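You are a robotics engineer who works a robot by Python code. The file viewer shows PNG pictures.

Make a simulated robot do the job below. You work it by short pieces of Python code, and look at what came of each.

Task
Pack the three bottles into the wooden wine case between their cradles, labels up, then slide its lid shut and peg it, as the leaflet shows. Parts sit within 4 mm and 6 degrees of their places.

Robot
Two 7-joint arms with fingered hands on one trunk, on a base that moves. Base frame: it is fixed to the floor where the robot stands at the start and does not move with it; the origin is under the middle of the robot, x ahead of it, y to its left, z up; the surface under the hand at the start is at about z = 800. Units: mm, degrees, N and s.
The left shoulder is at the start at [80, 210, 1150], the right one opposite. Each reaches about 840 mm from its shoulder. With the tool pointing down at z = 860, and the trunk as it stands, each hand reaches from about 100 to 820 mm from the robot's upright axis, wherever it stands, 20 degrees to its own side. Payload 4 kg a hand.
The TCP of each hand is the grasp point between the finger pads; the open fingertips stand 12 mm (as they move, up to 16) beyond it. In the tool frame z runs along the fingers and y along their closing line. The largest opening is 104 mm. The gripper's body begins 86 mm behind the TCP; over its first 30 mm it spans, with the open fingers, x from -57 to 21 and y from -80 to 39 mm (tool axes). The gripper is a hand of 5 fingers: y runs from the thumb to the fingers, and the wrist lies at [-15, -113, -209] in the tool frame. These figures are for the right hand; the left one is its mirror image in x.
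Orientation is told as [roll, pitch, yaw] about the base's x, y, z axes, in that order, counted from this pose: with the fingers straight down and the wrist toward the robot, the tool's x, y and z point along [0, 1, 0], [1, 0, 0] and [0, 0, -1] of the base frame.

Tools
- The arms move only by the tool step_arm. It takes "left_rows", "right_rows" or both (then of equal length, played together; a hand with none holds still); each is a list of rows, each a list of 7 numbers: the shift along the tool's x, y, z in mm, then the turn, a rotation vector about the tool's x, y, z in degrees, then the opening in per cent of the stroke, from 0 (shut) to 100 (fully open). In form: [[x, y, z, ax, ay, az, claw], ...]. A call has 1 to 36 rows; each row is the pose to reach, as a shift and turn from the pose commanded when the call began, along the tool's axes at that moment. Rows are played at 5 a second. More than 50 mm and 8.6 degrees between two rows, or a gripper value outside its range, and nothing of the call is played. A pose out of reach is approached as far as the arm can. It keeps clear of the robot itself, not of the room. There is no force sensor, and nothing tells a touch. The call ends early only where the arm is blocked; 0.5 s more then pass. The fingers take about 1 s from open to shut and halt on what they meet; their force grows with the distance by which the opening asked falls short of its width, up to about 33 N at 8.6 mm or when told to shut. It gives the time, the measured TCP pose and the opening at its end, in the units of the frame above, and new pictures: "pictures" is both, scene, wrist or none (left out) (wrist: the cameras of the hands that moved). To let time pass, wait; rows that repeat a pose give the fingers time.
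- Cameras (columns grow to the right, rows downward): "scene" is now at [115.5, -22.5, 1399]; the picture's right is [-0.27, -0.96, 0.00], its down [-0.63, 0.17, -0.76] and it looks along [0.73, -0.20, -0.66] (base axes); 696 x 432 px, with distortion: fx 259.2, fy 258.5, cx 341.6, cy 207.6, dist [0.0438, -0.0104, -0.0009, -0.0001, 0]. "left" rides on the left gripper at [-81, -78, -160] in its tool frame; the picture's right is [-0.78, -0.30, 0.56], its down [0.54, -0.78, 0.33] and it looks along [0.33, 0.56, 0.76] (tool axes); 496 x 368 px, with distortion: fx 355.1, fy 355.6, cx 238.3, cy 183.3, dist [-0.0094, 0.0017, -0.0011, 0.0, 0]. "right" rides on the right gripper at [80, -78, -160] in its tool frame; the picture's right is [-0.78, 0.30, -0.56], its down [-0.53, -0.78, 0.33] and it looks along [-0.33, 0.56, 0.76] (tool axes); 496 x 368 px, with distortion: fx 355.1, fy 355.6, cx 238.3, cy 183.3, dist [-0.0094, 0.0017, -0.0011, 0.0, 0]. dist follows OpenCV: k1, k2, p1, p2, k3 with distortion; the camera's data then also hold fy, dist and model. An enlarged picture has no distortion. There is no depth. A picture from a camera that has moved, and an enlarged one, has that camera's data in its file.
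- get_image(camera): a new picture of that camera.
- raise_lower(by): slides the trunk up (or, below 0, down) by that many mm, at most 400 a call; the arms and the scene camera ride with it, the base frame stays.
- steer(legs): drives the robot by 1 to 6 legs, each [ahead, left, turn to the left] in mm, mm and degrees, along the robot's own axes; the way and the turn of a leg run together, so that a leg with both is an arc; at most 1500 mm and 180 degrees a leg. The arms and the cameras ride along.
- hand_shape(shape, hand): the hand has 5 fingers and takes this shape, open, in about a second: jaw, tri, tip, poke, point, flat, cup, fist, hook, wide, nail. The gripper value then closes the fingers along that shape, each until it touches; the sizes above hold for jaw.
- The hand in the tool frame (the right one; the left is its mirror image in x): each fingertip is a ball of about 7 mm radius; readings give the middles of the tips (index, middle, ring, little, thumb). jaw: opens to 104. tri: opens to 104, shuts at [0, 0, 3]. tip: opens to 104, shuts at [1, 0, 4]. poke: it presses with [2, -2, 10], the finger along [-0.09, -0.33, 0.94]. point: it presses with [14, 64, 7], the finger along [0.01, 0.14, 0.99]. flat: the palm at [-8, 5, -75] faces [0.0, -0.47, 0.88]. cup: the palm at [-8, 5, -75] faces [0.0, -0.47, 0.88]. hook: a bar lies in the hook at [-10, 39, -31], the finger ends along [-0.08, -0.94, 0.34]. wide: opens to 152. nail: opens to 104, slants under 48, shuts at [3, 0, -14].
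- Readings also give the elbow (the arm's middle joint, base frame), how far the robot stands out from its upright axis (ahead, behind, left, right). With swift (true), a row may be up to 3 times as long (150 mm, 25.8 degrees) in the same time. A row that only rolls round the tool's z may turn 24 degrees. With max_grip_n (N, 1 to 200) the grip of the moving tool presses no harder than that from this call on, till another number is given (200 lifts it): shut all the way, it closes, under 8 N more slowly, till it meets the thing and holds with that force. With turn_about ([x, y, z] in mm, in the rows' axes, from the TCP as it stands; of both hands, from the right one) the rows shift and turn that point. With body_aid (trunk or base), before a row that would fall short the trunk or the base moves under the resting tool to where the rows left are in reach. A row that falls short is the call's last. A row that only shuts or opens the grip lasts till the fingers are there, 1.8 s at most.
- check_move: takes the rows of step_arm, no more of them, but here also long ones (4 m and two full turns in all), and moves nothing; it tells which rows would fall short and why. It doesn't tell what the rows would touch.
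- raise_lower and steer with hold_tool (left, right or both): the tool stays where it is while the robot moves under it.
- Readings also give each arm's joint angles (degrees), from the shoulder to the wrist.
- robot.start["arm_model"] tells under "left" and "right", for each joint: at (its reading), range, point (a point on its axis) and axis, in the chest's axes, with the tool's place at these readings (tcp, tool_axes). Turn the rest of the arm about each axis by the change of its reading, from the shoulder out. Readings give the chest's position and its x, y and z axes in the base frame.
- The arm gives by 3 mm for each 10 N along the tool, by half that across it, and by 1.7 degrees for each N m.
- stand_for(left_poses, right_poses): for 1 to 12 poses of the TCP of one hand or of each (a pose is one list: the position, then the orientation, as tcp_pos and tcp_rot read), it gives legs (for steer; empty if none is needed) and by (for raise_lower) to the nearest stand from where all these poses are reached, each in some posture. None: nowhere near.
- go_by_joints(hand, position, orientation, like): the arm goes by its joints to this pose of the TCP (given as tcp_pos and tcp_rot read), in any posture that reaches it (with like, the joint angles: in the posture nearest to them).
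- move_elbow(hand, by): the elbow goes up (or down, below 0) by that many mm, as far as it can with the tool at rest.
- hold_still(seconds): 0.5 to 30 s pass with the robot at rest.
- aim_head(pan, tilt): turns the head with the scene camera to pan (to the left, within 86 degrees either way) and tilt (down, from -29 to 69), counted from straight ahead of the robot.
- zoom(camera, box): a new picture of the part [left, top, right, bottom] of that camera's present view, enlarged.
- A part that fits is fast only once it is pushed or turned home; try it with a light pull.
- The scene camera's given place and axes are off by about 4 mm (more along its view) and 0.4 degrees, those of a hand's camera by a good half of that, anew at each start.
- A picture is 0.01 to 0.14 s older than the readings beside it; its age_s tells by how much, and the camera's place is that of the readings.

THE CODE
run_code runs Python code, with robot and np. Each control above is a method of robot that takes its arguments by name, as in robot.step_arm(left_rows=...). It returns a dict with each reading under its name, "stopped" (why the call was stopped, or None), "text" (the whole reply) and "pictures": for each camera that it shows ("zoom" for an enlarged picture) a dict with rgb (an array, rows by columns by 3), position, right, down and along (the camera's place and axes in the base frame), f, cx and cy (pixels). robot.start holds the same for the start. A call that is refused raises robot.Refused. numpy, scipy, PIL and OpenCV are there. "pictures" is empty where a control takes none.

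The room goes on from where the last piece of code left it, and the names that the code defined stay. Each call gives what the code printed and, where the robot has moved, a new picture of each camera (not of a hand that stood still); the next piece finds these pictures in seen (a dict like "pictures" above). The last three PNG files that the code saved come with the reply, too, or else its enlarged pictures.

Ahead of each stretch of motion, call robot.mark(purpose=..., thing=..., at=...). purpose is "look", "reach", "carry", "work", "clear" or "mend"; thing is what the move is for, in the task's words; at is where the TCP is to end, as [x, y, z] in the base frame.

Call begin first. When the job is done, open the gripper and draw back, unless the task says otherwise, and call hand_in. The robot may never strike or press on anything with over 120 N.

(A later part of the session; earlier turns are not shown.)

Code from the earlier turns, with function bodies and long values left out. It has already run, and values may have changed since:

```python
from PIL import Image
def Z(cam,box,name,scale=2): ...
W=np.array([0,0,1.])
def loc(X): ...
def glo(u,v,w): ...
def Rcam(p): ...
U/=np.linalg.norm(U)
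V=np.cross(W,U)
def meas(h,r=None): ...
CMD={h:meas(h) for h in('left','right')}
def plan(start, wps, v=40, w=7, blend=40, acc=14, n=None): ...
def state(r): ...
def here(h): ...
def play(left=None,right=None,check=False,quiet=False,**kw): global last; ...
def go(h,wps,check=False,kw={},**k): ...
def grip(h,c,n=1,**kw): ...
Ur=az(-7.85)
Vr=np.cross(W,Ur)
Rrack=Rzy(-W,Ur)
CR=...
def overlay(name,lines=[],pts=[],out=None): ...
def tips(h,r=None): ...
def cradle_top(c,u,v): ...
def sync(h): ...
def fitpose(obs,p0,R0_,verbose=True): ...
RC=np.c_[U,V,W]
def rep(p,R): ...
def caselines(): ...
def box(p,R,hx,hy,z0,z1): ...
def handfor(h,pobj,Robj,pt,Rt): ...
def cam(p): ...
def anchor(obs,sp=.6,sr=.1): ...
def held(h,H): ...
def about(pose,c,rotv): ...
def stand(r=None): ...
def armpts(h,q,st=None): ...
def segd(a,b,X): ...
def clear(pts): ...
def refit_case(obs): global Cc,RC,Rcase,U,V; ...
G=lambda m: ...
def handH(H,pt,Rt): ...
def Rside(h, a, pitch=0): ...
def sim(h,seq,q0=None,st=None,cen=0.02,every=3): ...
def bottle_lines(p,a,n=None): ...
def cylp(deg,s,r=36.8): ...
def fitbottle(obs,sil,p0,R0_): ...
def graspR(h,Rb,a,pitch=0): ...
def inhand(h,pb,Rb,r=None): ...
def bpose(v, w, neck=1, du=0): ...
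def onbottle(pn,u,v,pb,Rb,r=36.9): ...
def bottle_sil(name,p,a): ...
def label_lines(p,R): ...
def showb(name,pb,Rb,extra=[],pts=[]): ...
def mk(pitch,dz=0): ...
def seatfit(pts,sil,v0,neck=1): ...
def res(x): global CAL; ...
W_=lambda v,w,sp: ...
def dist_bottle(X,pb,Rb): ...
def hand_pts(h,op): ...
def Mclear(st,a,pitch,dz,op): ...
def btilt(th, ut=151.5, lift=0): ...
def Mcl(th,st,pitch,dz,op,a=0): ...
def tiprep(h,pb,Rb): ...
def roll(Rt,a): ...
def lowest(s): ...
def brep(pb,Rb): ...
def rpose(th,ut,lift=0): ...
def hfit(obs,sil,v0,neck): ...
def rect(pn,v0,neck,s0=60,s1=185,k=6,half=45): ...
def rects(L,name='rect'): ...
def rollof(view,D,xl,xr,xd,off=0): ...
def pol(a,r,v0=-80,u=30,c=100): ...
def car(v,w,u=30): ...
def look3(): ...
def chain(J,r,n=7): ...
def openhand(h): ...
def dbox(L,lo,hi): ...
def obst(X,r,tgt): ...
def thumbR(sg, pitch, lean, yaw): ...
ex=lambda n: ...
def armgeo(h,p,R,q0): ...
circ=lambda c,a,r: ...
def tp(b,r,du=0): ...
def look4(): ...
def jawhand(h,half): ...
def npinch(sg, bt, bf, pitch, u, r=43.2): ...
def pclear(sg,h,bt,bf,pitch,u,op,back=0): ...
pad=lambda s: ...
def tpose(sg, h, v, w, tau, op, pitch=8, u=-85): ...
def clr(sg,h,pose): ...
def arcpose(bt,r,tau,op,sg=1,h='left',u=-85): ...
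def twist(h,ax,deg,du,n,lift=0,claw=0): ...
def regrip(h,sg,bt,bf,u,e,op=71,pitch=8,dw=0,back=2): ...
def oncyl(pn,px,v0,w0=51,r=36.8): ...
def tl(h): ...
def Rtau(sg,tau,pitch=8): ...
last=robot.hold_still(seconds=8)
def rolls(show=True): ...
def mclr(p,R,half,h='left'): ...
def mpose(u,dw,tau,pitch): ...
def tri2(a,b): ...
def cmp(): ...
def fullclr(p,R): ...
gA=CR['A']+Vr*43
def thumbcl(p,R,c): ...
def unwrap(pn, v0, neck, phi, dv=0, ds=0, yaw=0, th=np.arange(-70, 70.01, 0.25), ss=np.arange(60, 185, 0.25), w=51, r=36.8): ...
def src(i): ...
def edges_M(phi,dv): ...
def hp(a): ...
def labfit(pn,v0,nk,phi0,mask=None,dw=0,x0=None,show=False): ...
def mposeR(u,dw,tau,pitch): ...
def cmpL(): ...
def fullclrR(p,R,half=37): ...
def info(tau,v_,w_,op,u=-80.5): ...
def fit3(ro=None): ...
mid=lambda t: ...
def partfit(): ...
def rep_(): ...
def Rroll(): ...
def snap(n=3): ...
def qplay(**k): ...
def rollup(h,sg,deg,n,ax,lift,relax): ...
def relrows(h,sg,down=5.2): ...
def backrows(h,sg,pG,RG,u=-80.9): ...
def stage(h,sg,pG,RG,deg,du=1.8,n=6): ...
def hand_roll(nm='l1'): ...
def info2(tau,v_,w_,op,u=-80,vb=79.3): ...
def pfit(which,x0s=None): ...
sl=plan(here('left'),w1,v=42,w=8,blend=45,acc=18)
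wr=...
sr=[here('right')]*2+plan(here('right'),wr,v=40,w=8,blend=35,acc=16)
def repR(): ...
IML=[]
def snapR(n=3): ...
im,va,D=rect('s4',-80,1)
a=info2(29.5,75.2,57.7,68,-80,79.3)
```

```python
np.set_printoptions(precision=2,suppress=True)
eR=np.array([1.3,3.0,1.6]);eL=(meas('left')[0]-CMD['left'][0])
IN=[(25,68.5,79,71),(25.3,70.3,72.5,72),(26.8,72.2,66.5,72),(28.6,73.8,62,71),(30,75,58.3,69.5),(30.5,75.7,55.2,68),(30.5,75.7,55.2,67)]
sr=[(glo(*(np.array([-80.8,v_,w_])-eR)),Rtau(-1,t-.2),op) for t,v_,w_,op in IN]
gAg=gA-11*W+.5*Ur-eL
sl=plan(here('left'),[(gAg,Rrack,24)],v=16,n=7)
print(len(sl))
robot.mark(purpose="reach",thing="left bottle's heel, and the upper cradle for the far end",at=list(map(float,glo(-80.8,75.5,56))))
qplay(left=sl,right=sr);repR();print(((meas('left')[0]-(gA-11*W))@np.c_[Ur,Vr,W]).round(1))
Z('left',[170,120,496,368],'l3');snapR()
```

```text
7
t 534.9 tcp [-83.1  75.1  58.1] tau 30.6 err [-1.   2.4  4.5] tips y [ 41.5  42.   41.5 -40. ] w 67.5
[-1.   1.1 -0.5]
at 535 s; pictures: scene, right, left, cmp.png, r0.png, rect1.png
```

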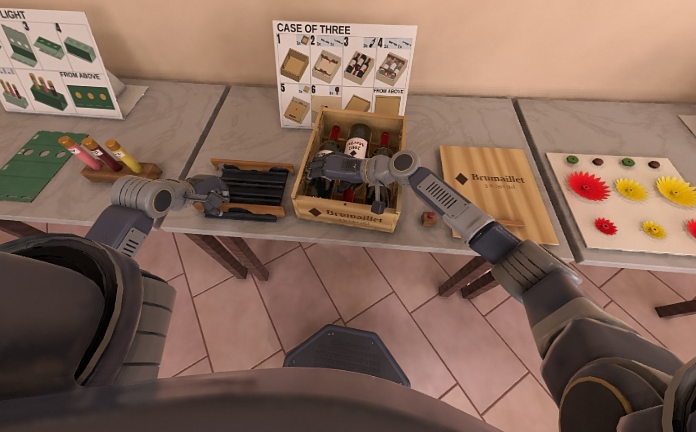

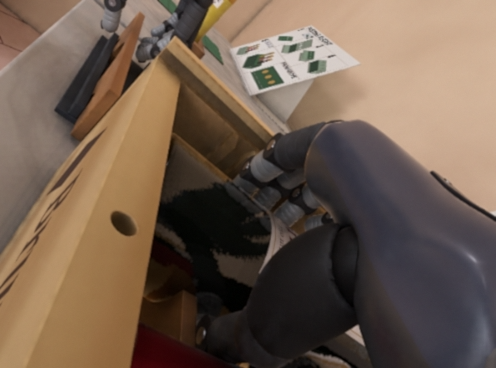

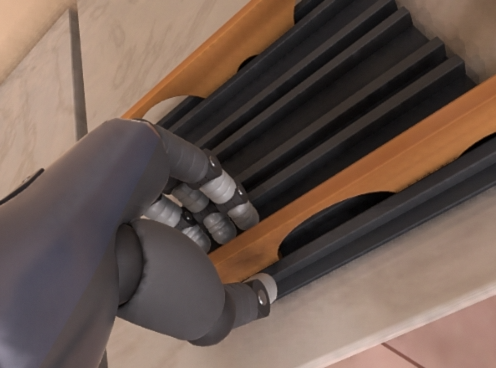

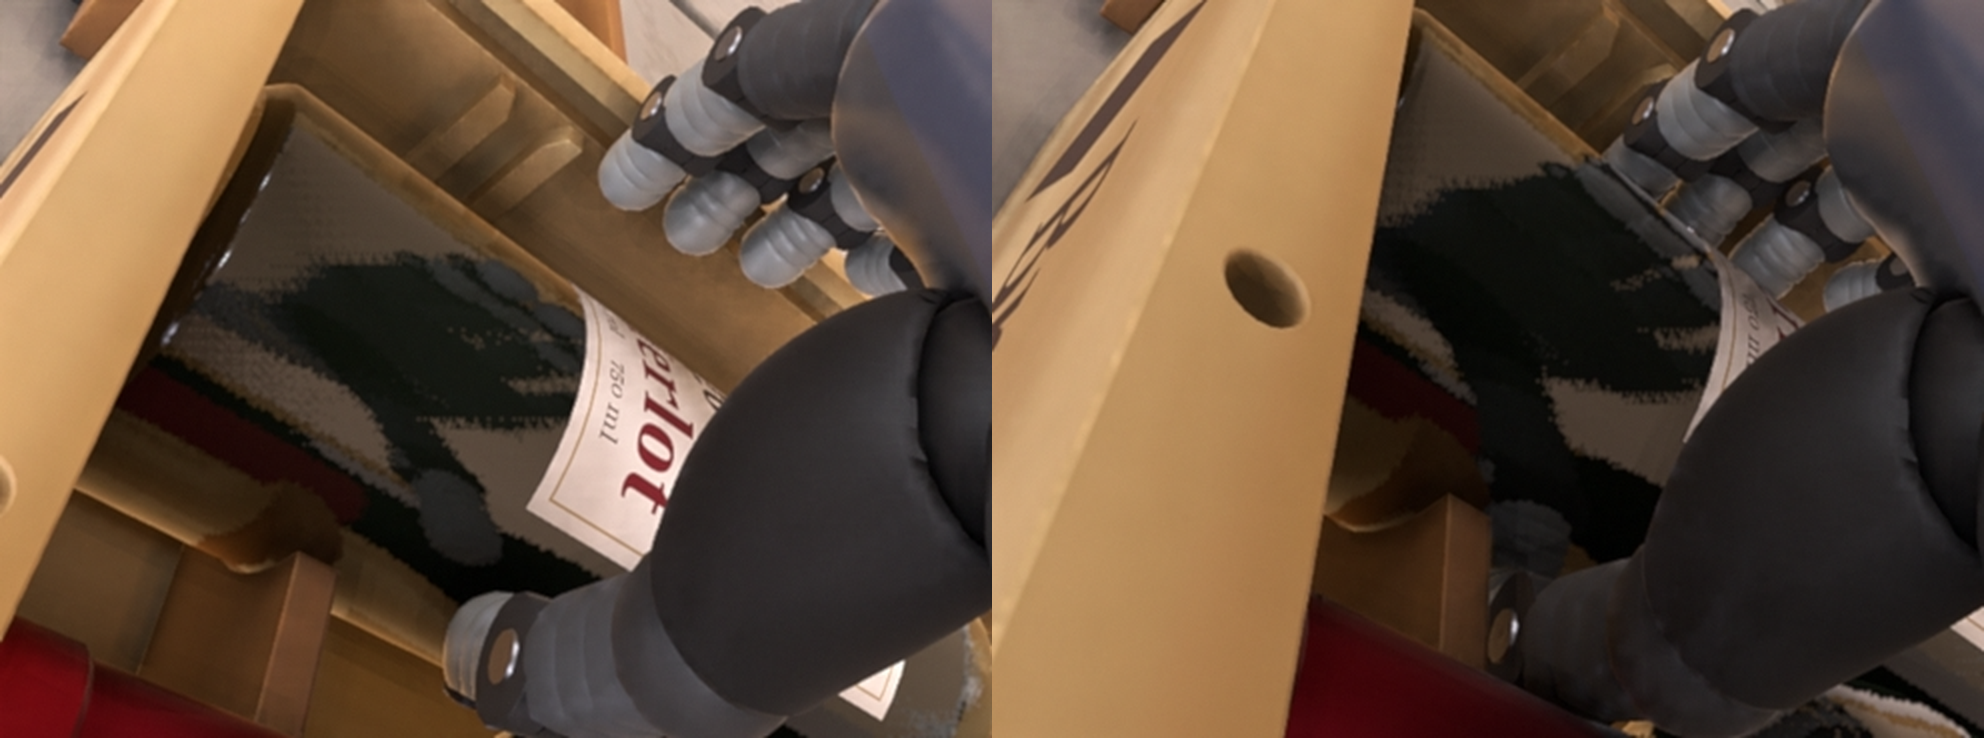

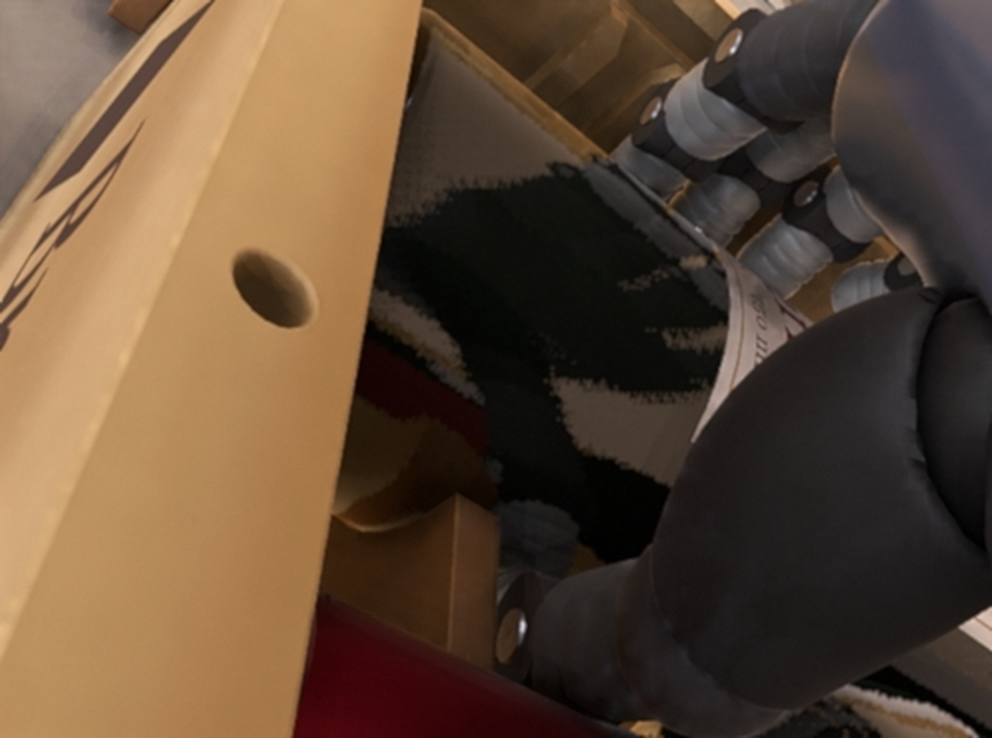

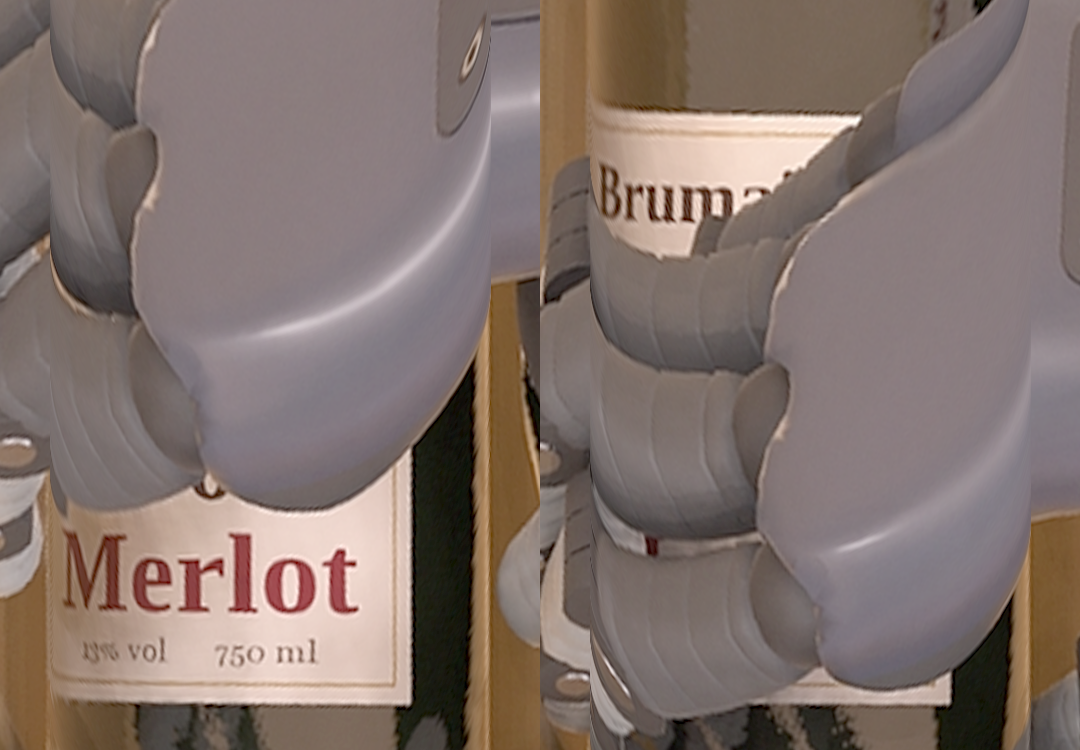

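```python
pl,Rl=CMD['left'];pl=pl+Ur*1.5
qplay(left=[(pl,Rl,12),(pl,Rl,0),(pl,Rl,0)],max_grip_n=18);print(np.array(last['left_fingertips']),last['left_width'])
pr,Rr=CMD['right']
robot.mark(purpose="work",thing="left bottle: roll its label up; upper cradle lifted meanwhile",at=list(map(float,glo(-82,75,61))))
qplay(right=[(pr+U*1,Rr,0)]*4,left=[(pl+W*w,Rl,0) for w in (3,10,20,30)]);repR();print(np.array(last['left_fingertips']),last['left_width'])
snapR();pm=loc(meas('right')[0]);print(info(30.5,pm[1]-.85,pm[2],62))
```

```text
[[ -6.    8.4   5.3]
 [ 10.2   8.9   3.1]
 [ 28.    9.   -0.1]
 [ 42.2   6.8 -12. ]
 [ -0.1  -9.7   3.8]] 1.7
t 538.4 tcp [-82.2  73.5  57.6] tau 30.5 err [-1.1  0.8  4. ] tips y [ 41.2  40.6  40.  -38.2] w 57.6
[[ -5.8   9.5   4.3]
 [ 11.5   8.2   2.8]
 [ 26.8   6.6  -0.2]
 [ 41.5   5.4 -11.8]
 [ -0.8  -7.6   3.9]] 1.3
[-0.16  6.79 -1.14 -7.26 21.43 39.35]
at 538 s; pictures: scene, right, left, cmp.png, r0.png, rect1.png
```

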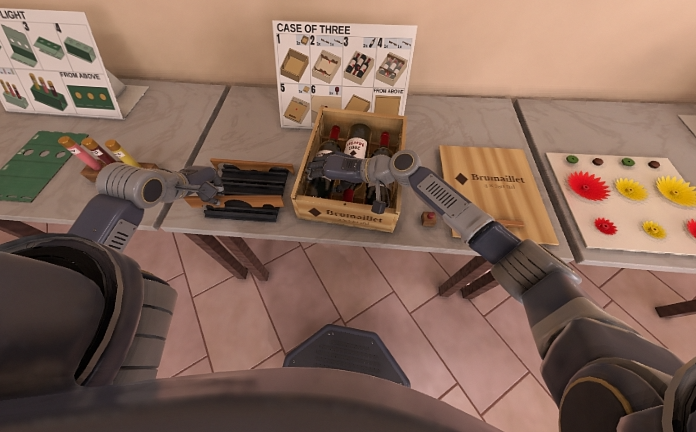

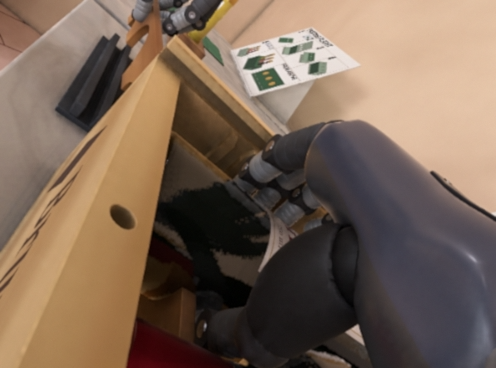

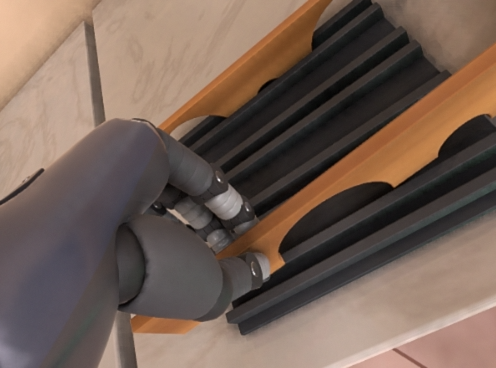

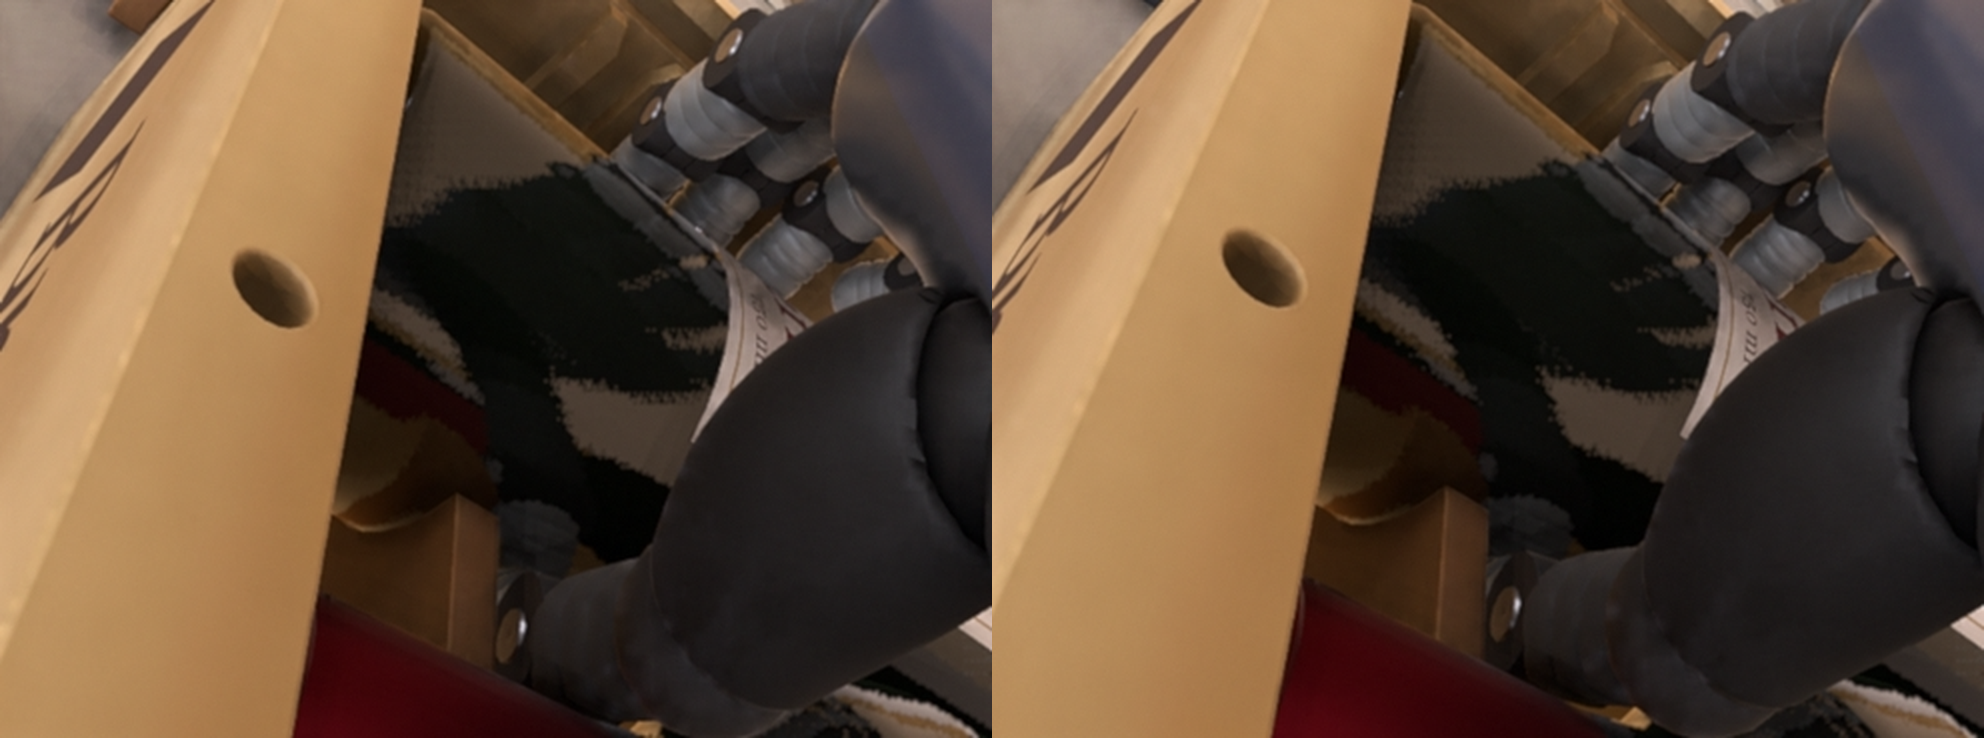

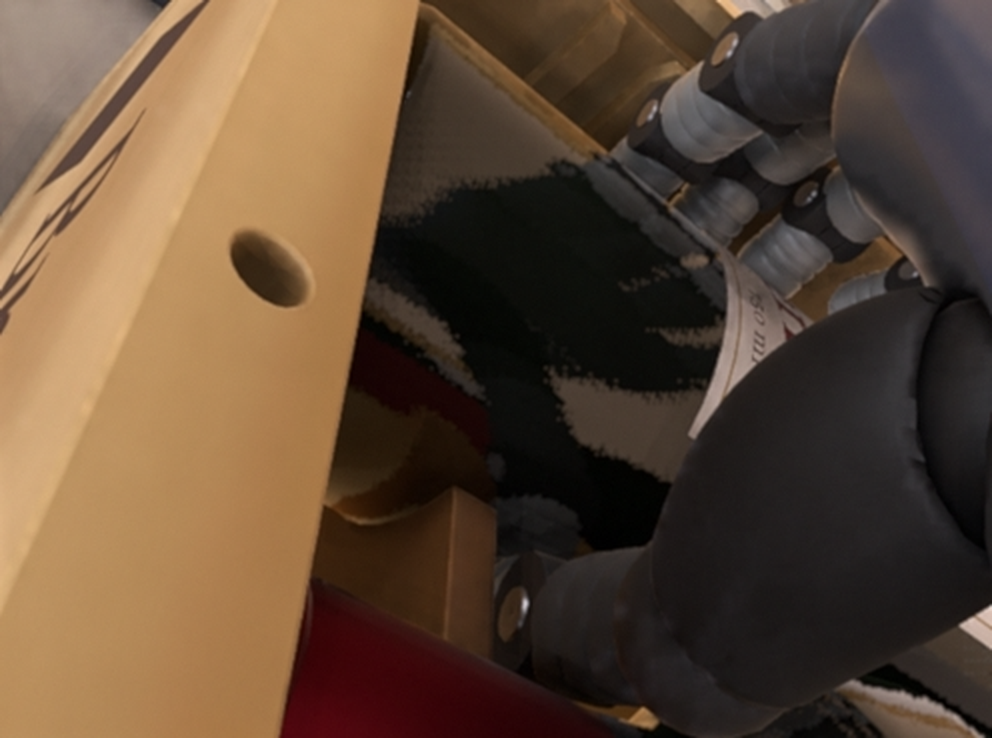

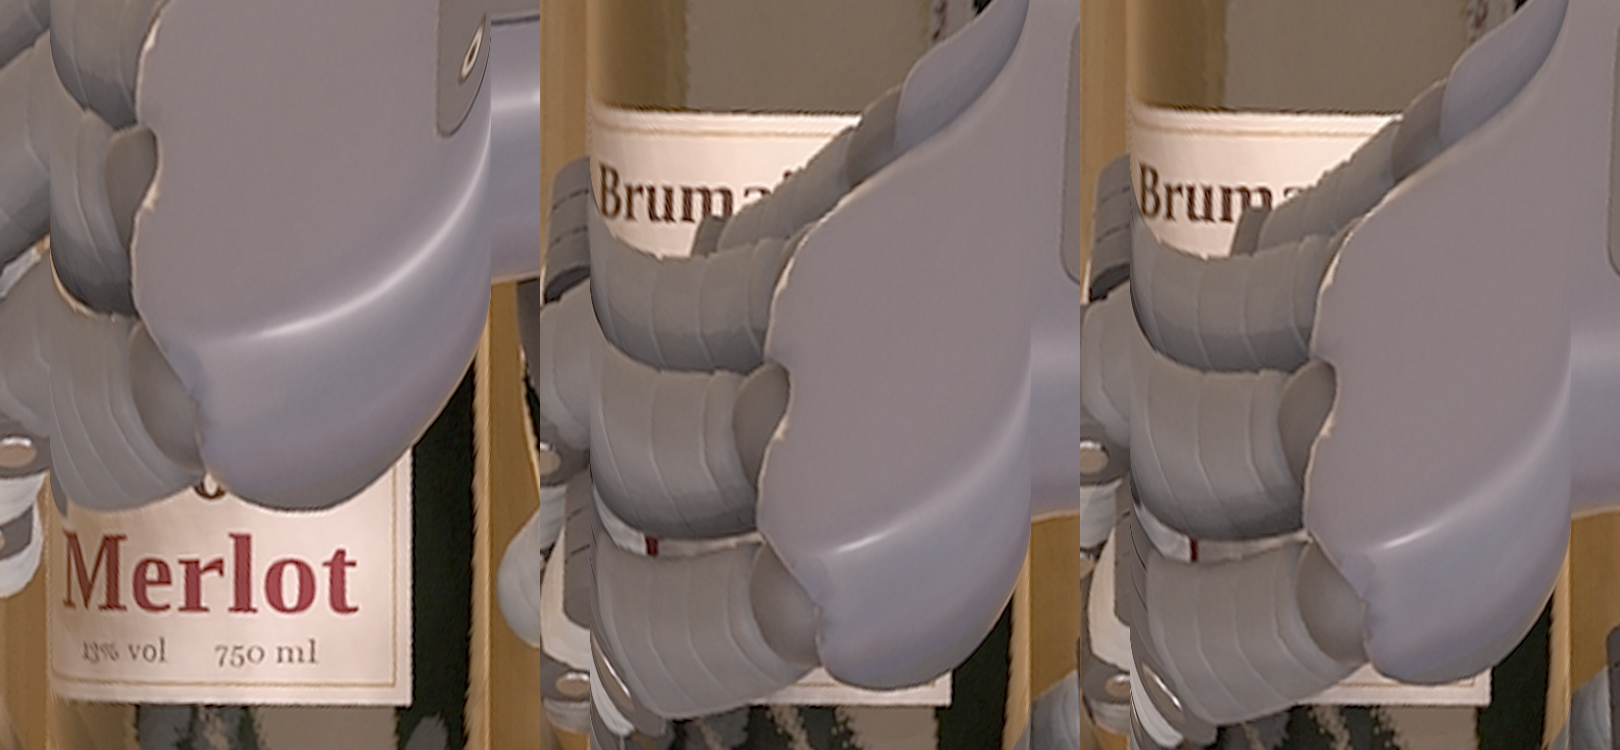

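```python
pr,Rr=CMD['right'];pl,Rl=CMD['left']
pr2=pr+V*2.6-W*.3
qplay(right=[(pr+V*1.3,Rr,62),(pr2,Rr,63),(pr2,Rr,63)]+[(pr2,Rr,0)]*3,left=[(pl+W*w,Rl,0) for w in (8,22,42,64,84,96)]);repR();print(np.array(last['left_fingertips']),last['left_width'])
snapR();pm=loc(meas('right')[0]);print(info(30.5,pm[1]-.85,pm[2],62))
```

```text
t 540.2 tcp [-82.1  73.8  57.6] tau 30.5 err [-1.  -1.5  4.3] tips y [ 41.2  40.6  40.  -37.9] w 55.8
[[ -5.2   8.8   4.6]
 [ 10.9   8.2   3.4]
 [ 28.6   6.6   0.1]
 [ 41.4   5.3 -13.8]
 [ -0.8  -7.6   3.9]] 0.3
[ 0.09  6.47 -1.44 -7.02 21.59 39.04]
at 540 s; pictures: scene, left, cmp.png, r0.png, rect1.png
```

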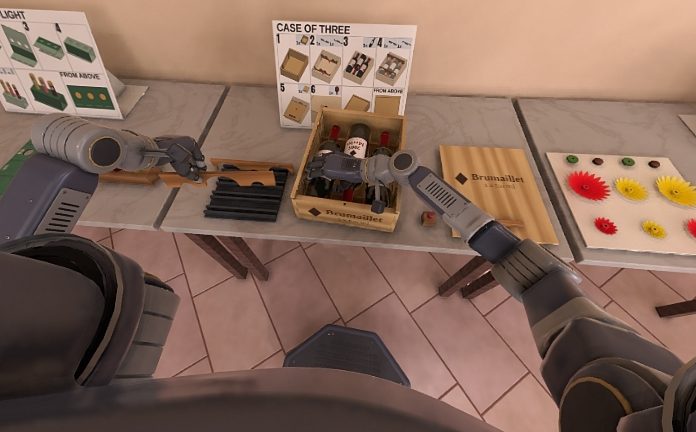

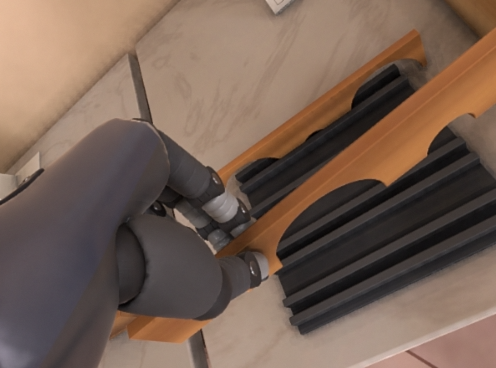

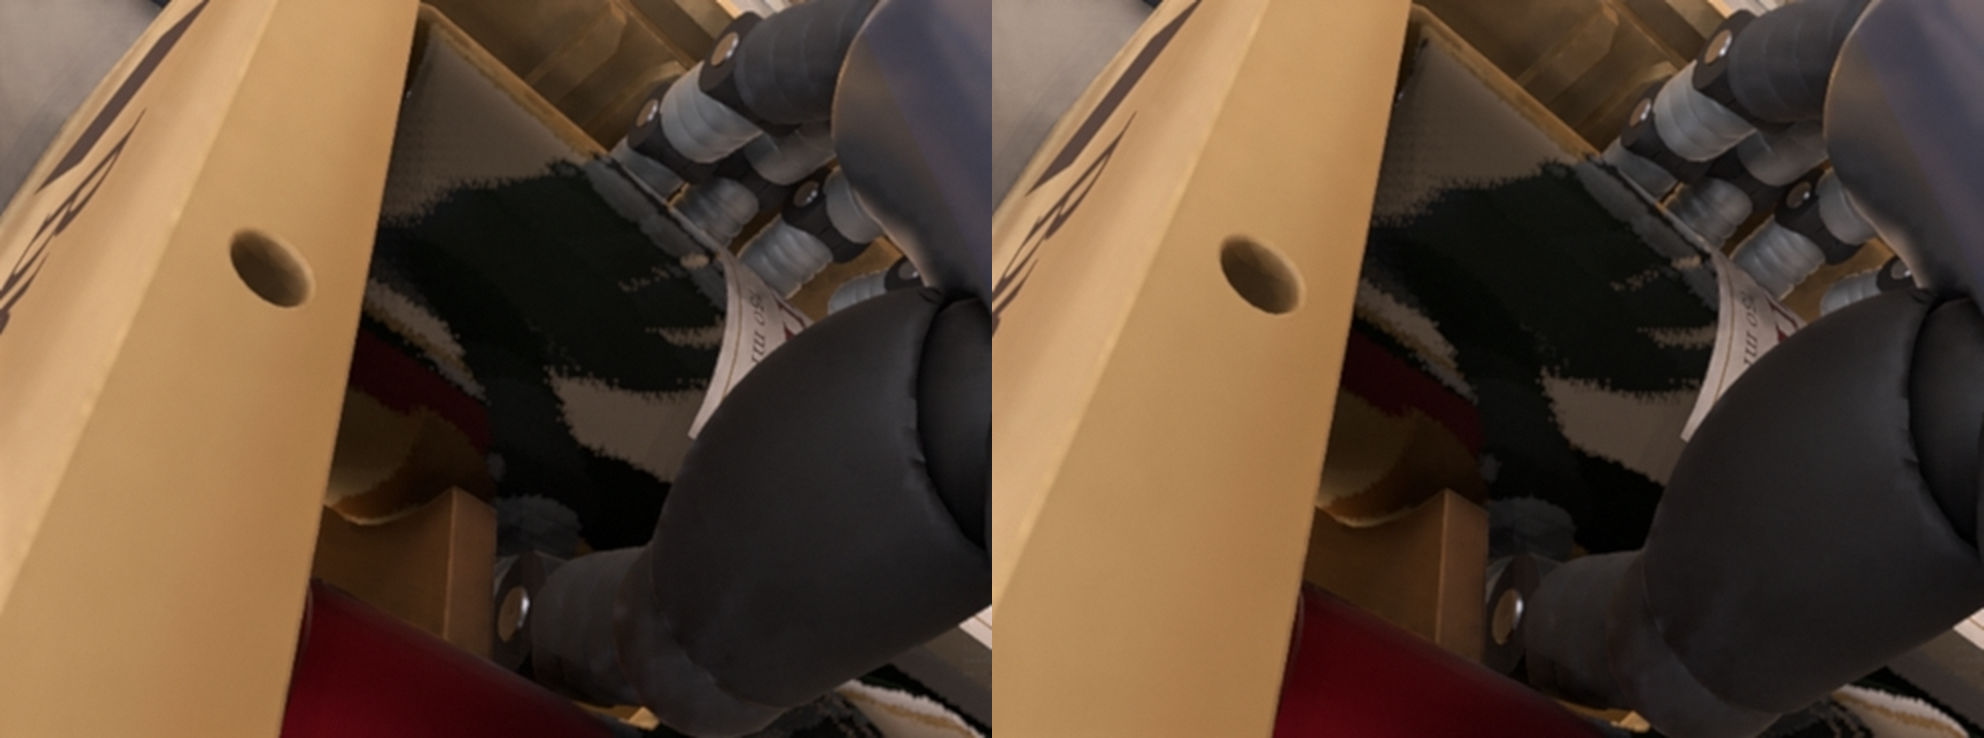

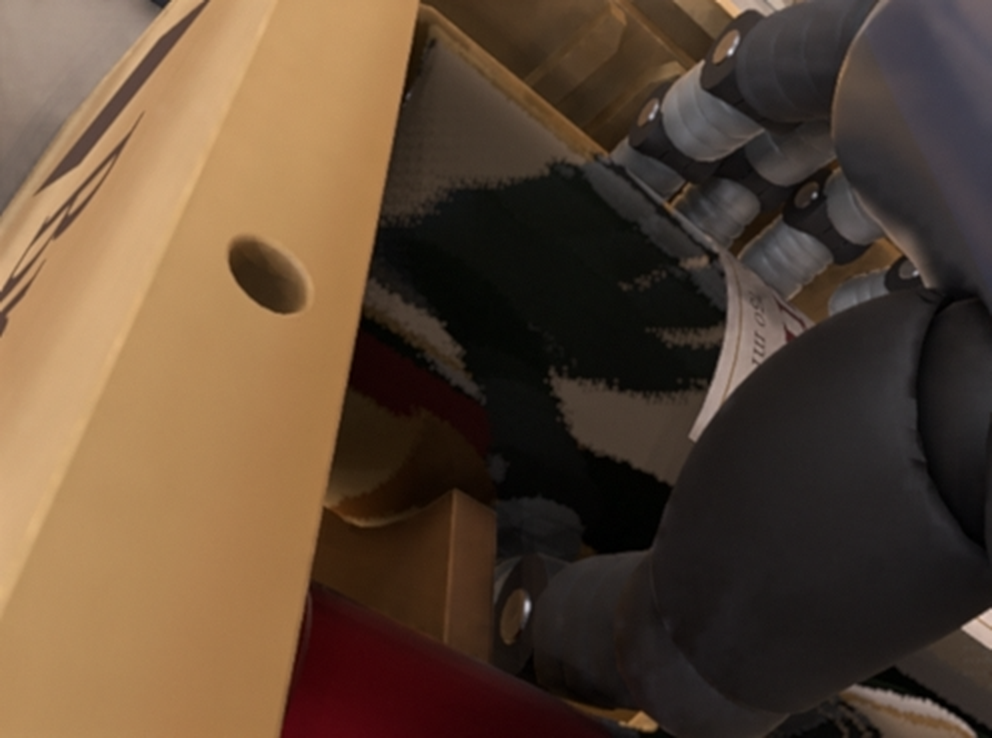

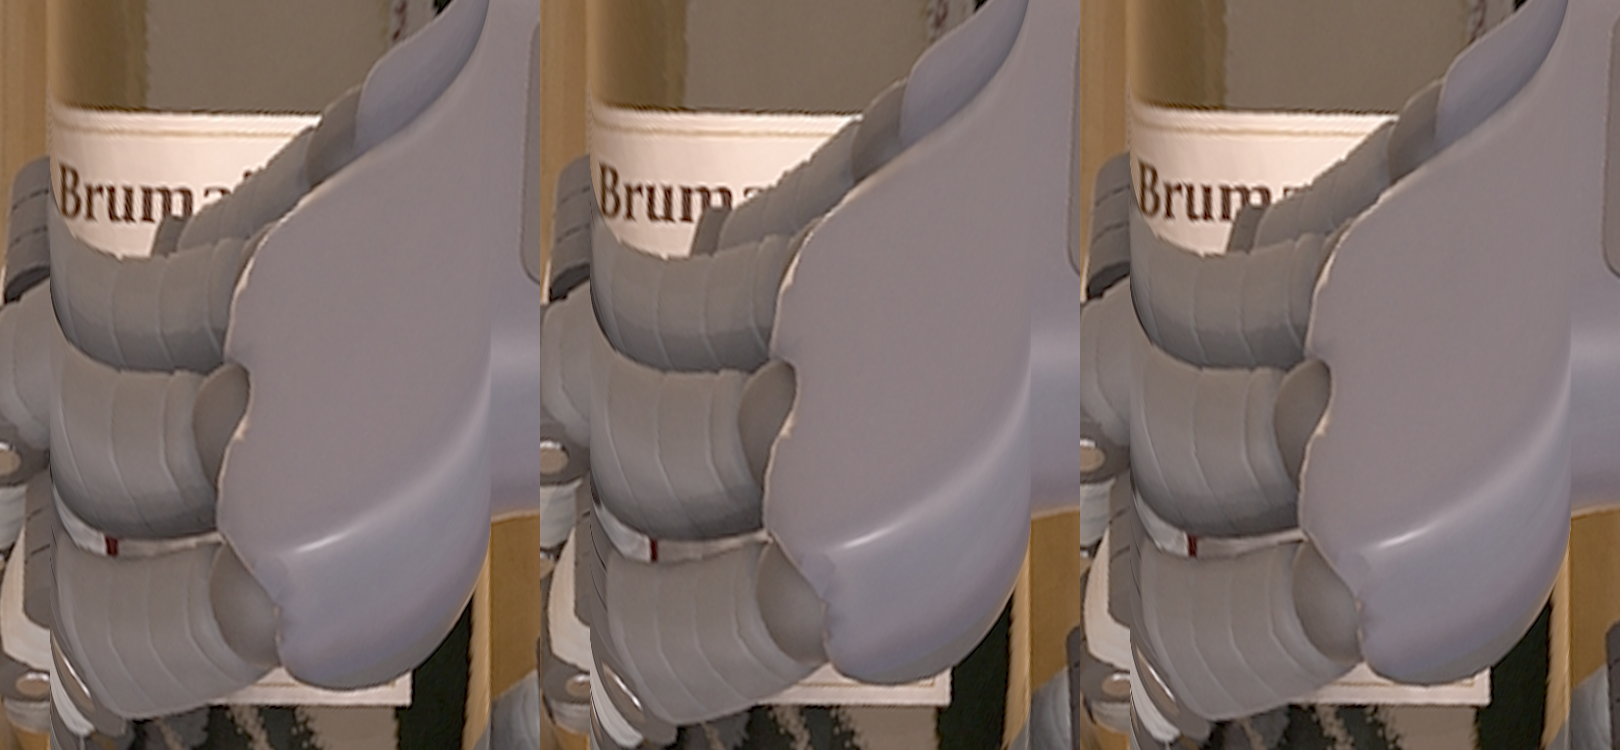

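```python
pr,Rr=CMD['right']
rows=[(glo(-81.1,73.8,57.5),Rr,0),(glo(-81.1,72.8,60.8),Rr,0),(glo(-81.1,72.6,62.6),Rr,0)]
pa=rows[-1][0];axp=glo(0,79.6,56)
for t in (.2,.5,.82,1):
    p,R=about((pa,Rr),axp,U*5.6*t);rows.append((p,R,0))
qplay(right=rows);repR();snapR();print(fullclrR(*meas('right')))
```

```text
t 542.1 tcp [-82.1  73.1  61.9] tau 35.5 err [-1.   1.1  0. ] tips y [ 38.4  40.2  38.2 -38.7] w 53.1
{'M': [1.5, 26.8, 83.7], 'R': 21, 'front': 20, 'side': 6}
at 542 s; pictures: scene, right, cmp.png, r0.png, rect1.png
```

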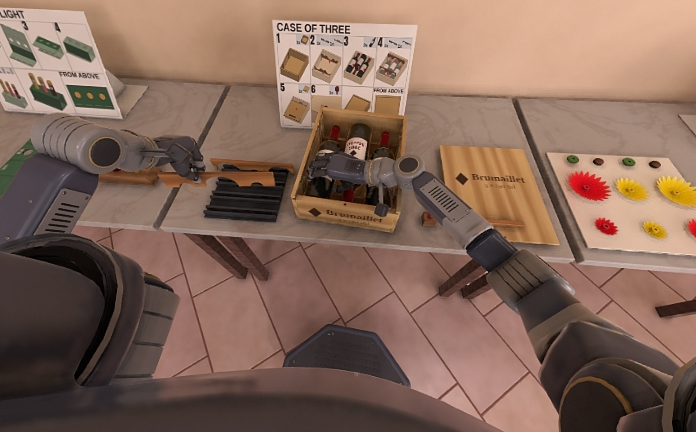

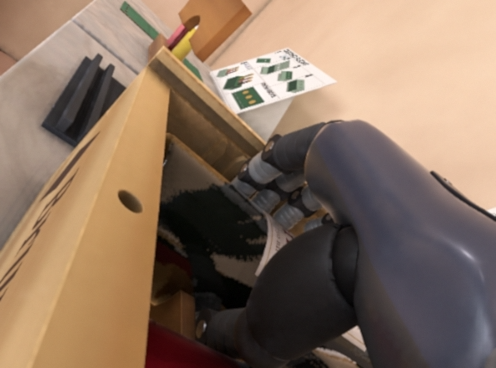

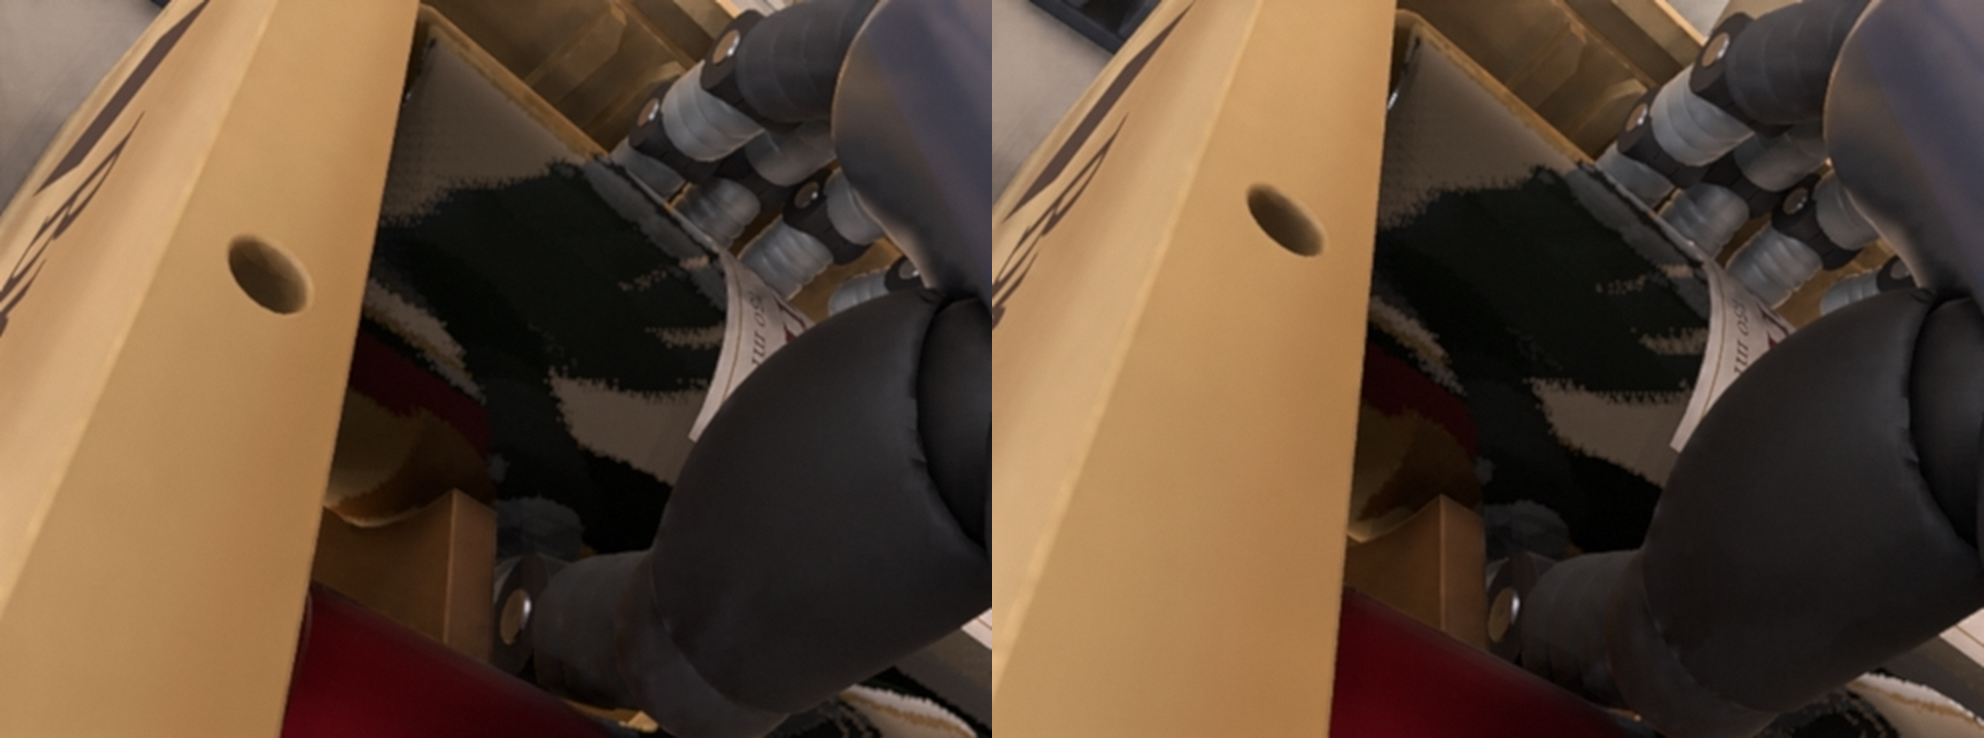

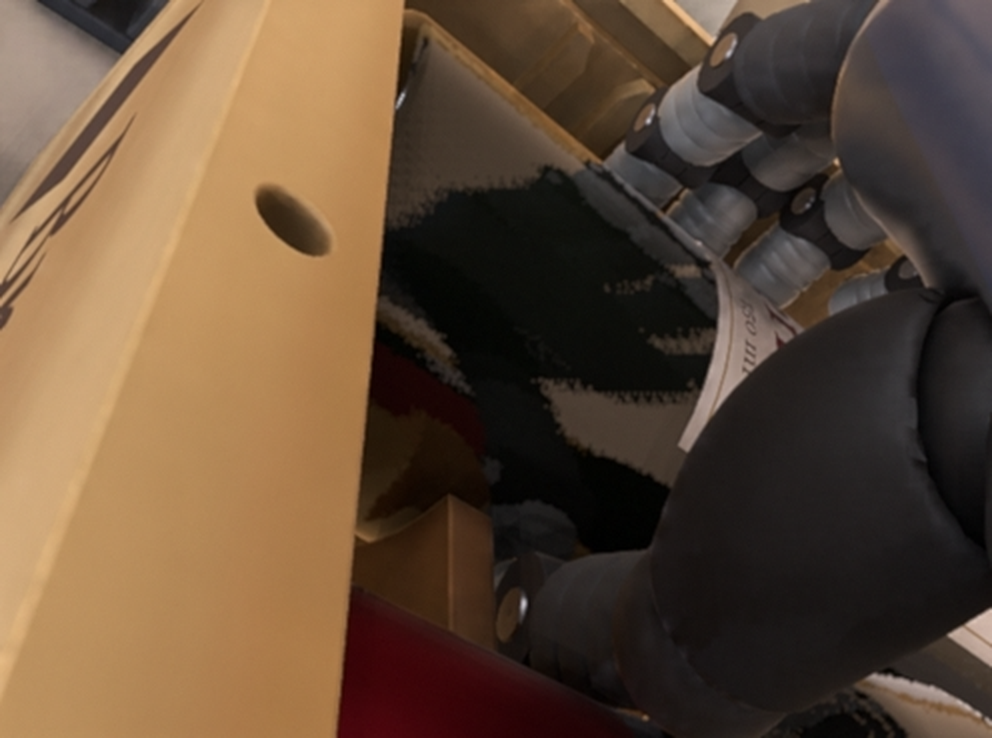

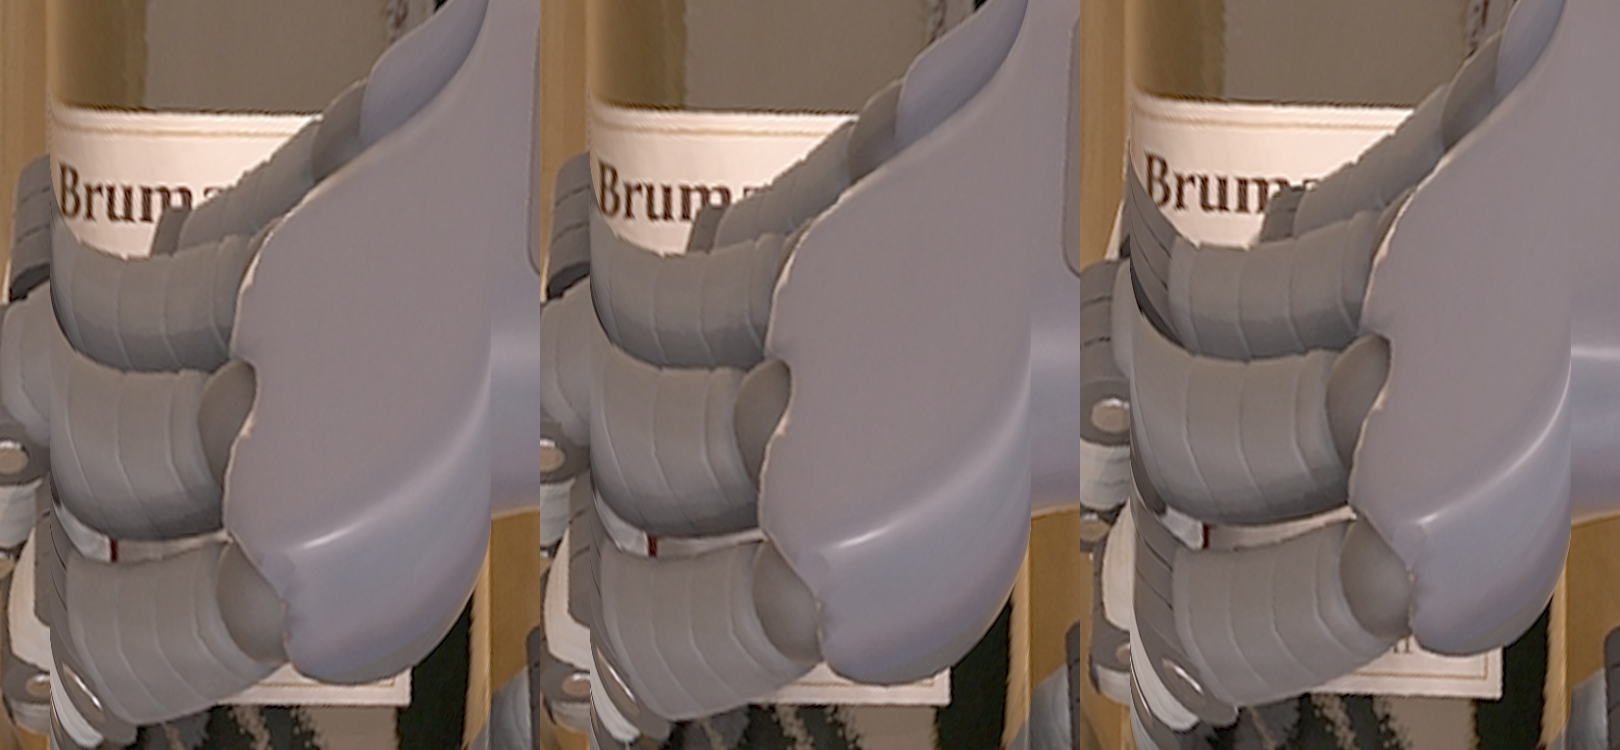

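```python
pa,Ra=CMD['right'];rows=[]
for t in (.4,.8,1):
    p,R=about((pa,Ra),glo(0,79.6,56),U*.5*t);rows.append((p-W*6.0*t+V*.5*t,R,0))
qplay(right=rows);repR()
pa,Ra=CMD['right'];y=Ra[:,1]
rows=[(pa+W*1.0+y*1.2,Ra,66),(pa+W*1.5+y*3,Ra,70),(glo(-81,74.0,59.3),Rtau(-1,32.5),71)]
qplay(right=rows);repR();snapR()
```

```text
t 542.9 tcp [-82.7  74.4  60.6] tau 35.7 err [-1.6  2.   4.8] tips y [ 40.1  40.2  38.2 -38.7] w 51.5
t 544.0 tcp [-81.4  74.9  61.2] tau 32.7 err [-0.4  0.9  1.9] tips y [ 44.9  45.9  45.9 -44.7] w 78.1
at 544 s; pictures: scene, right, cmp.png, r0.png, rect1.png
```

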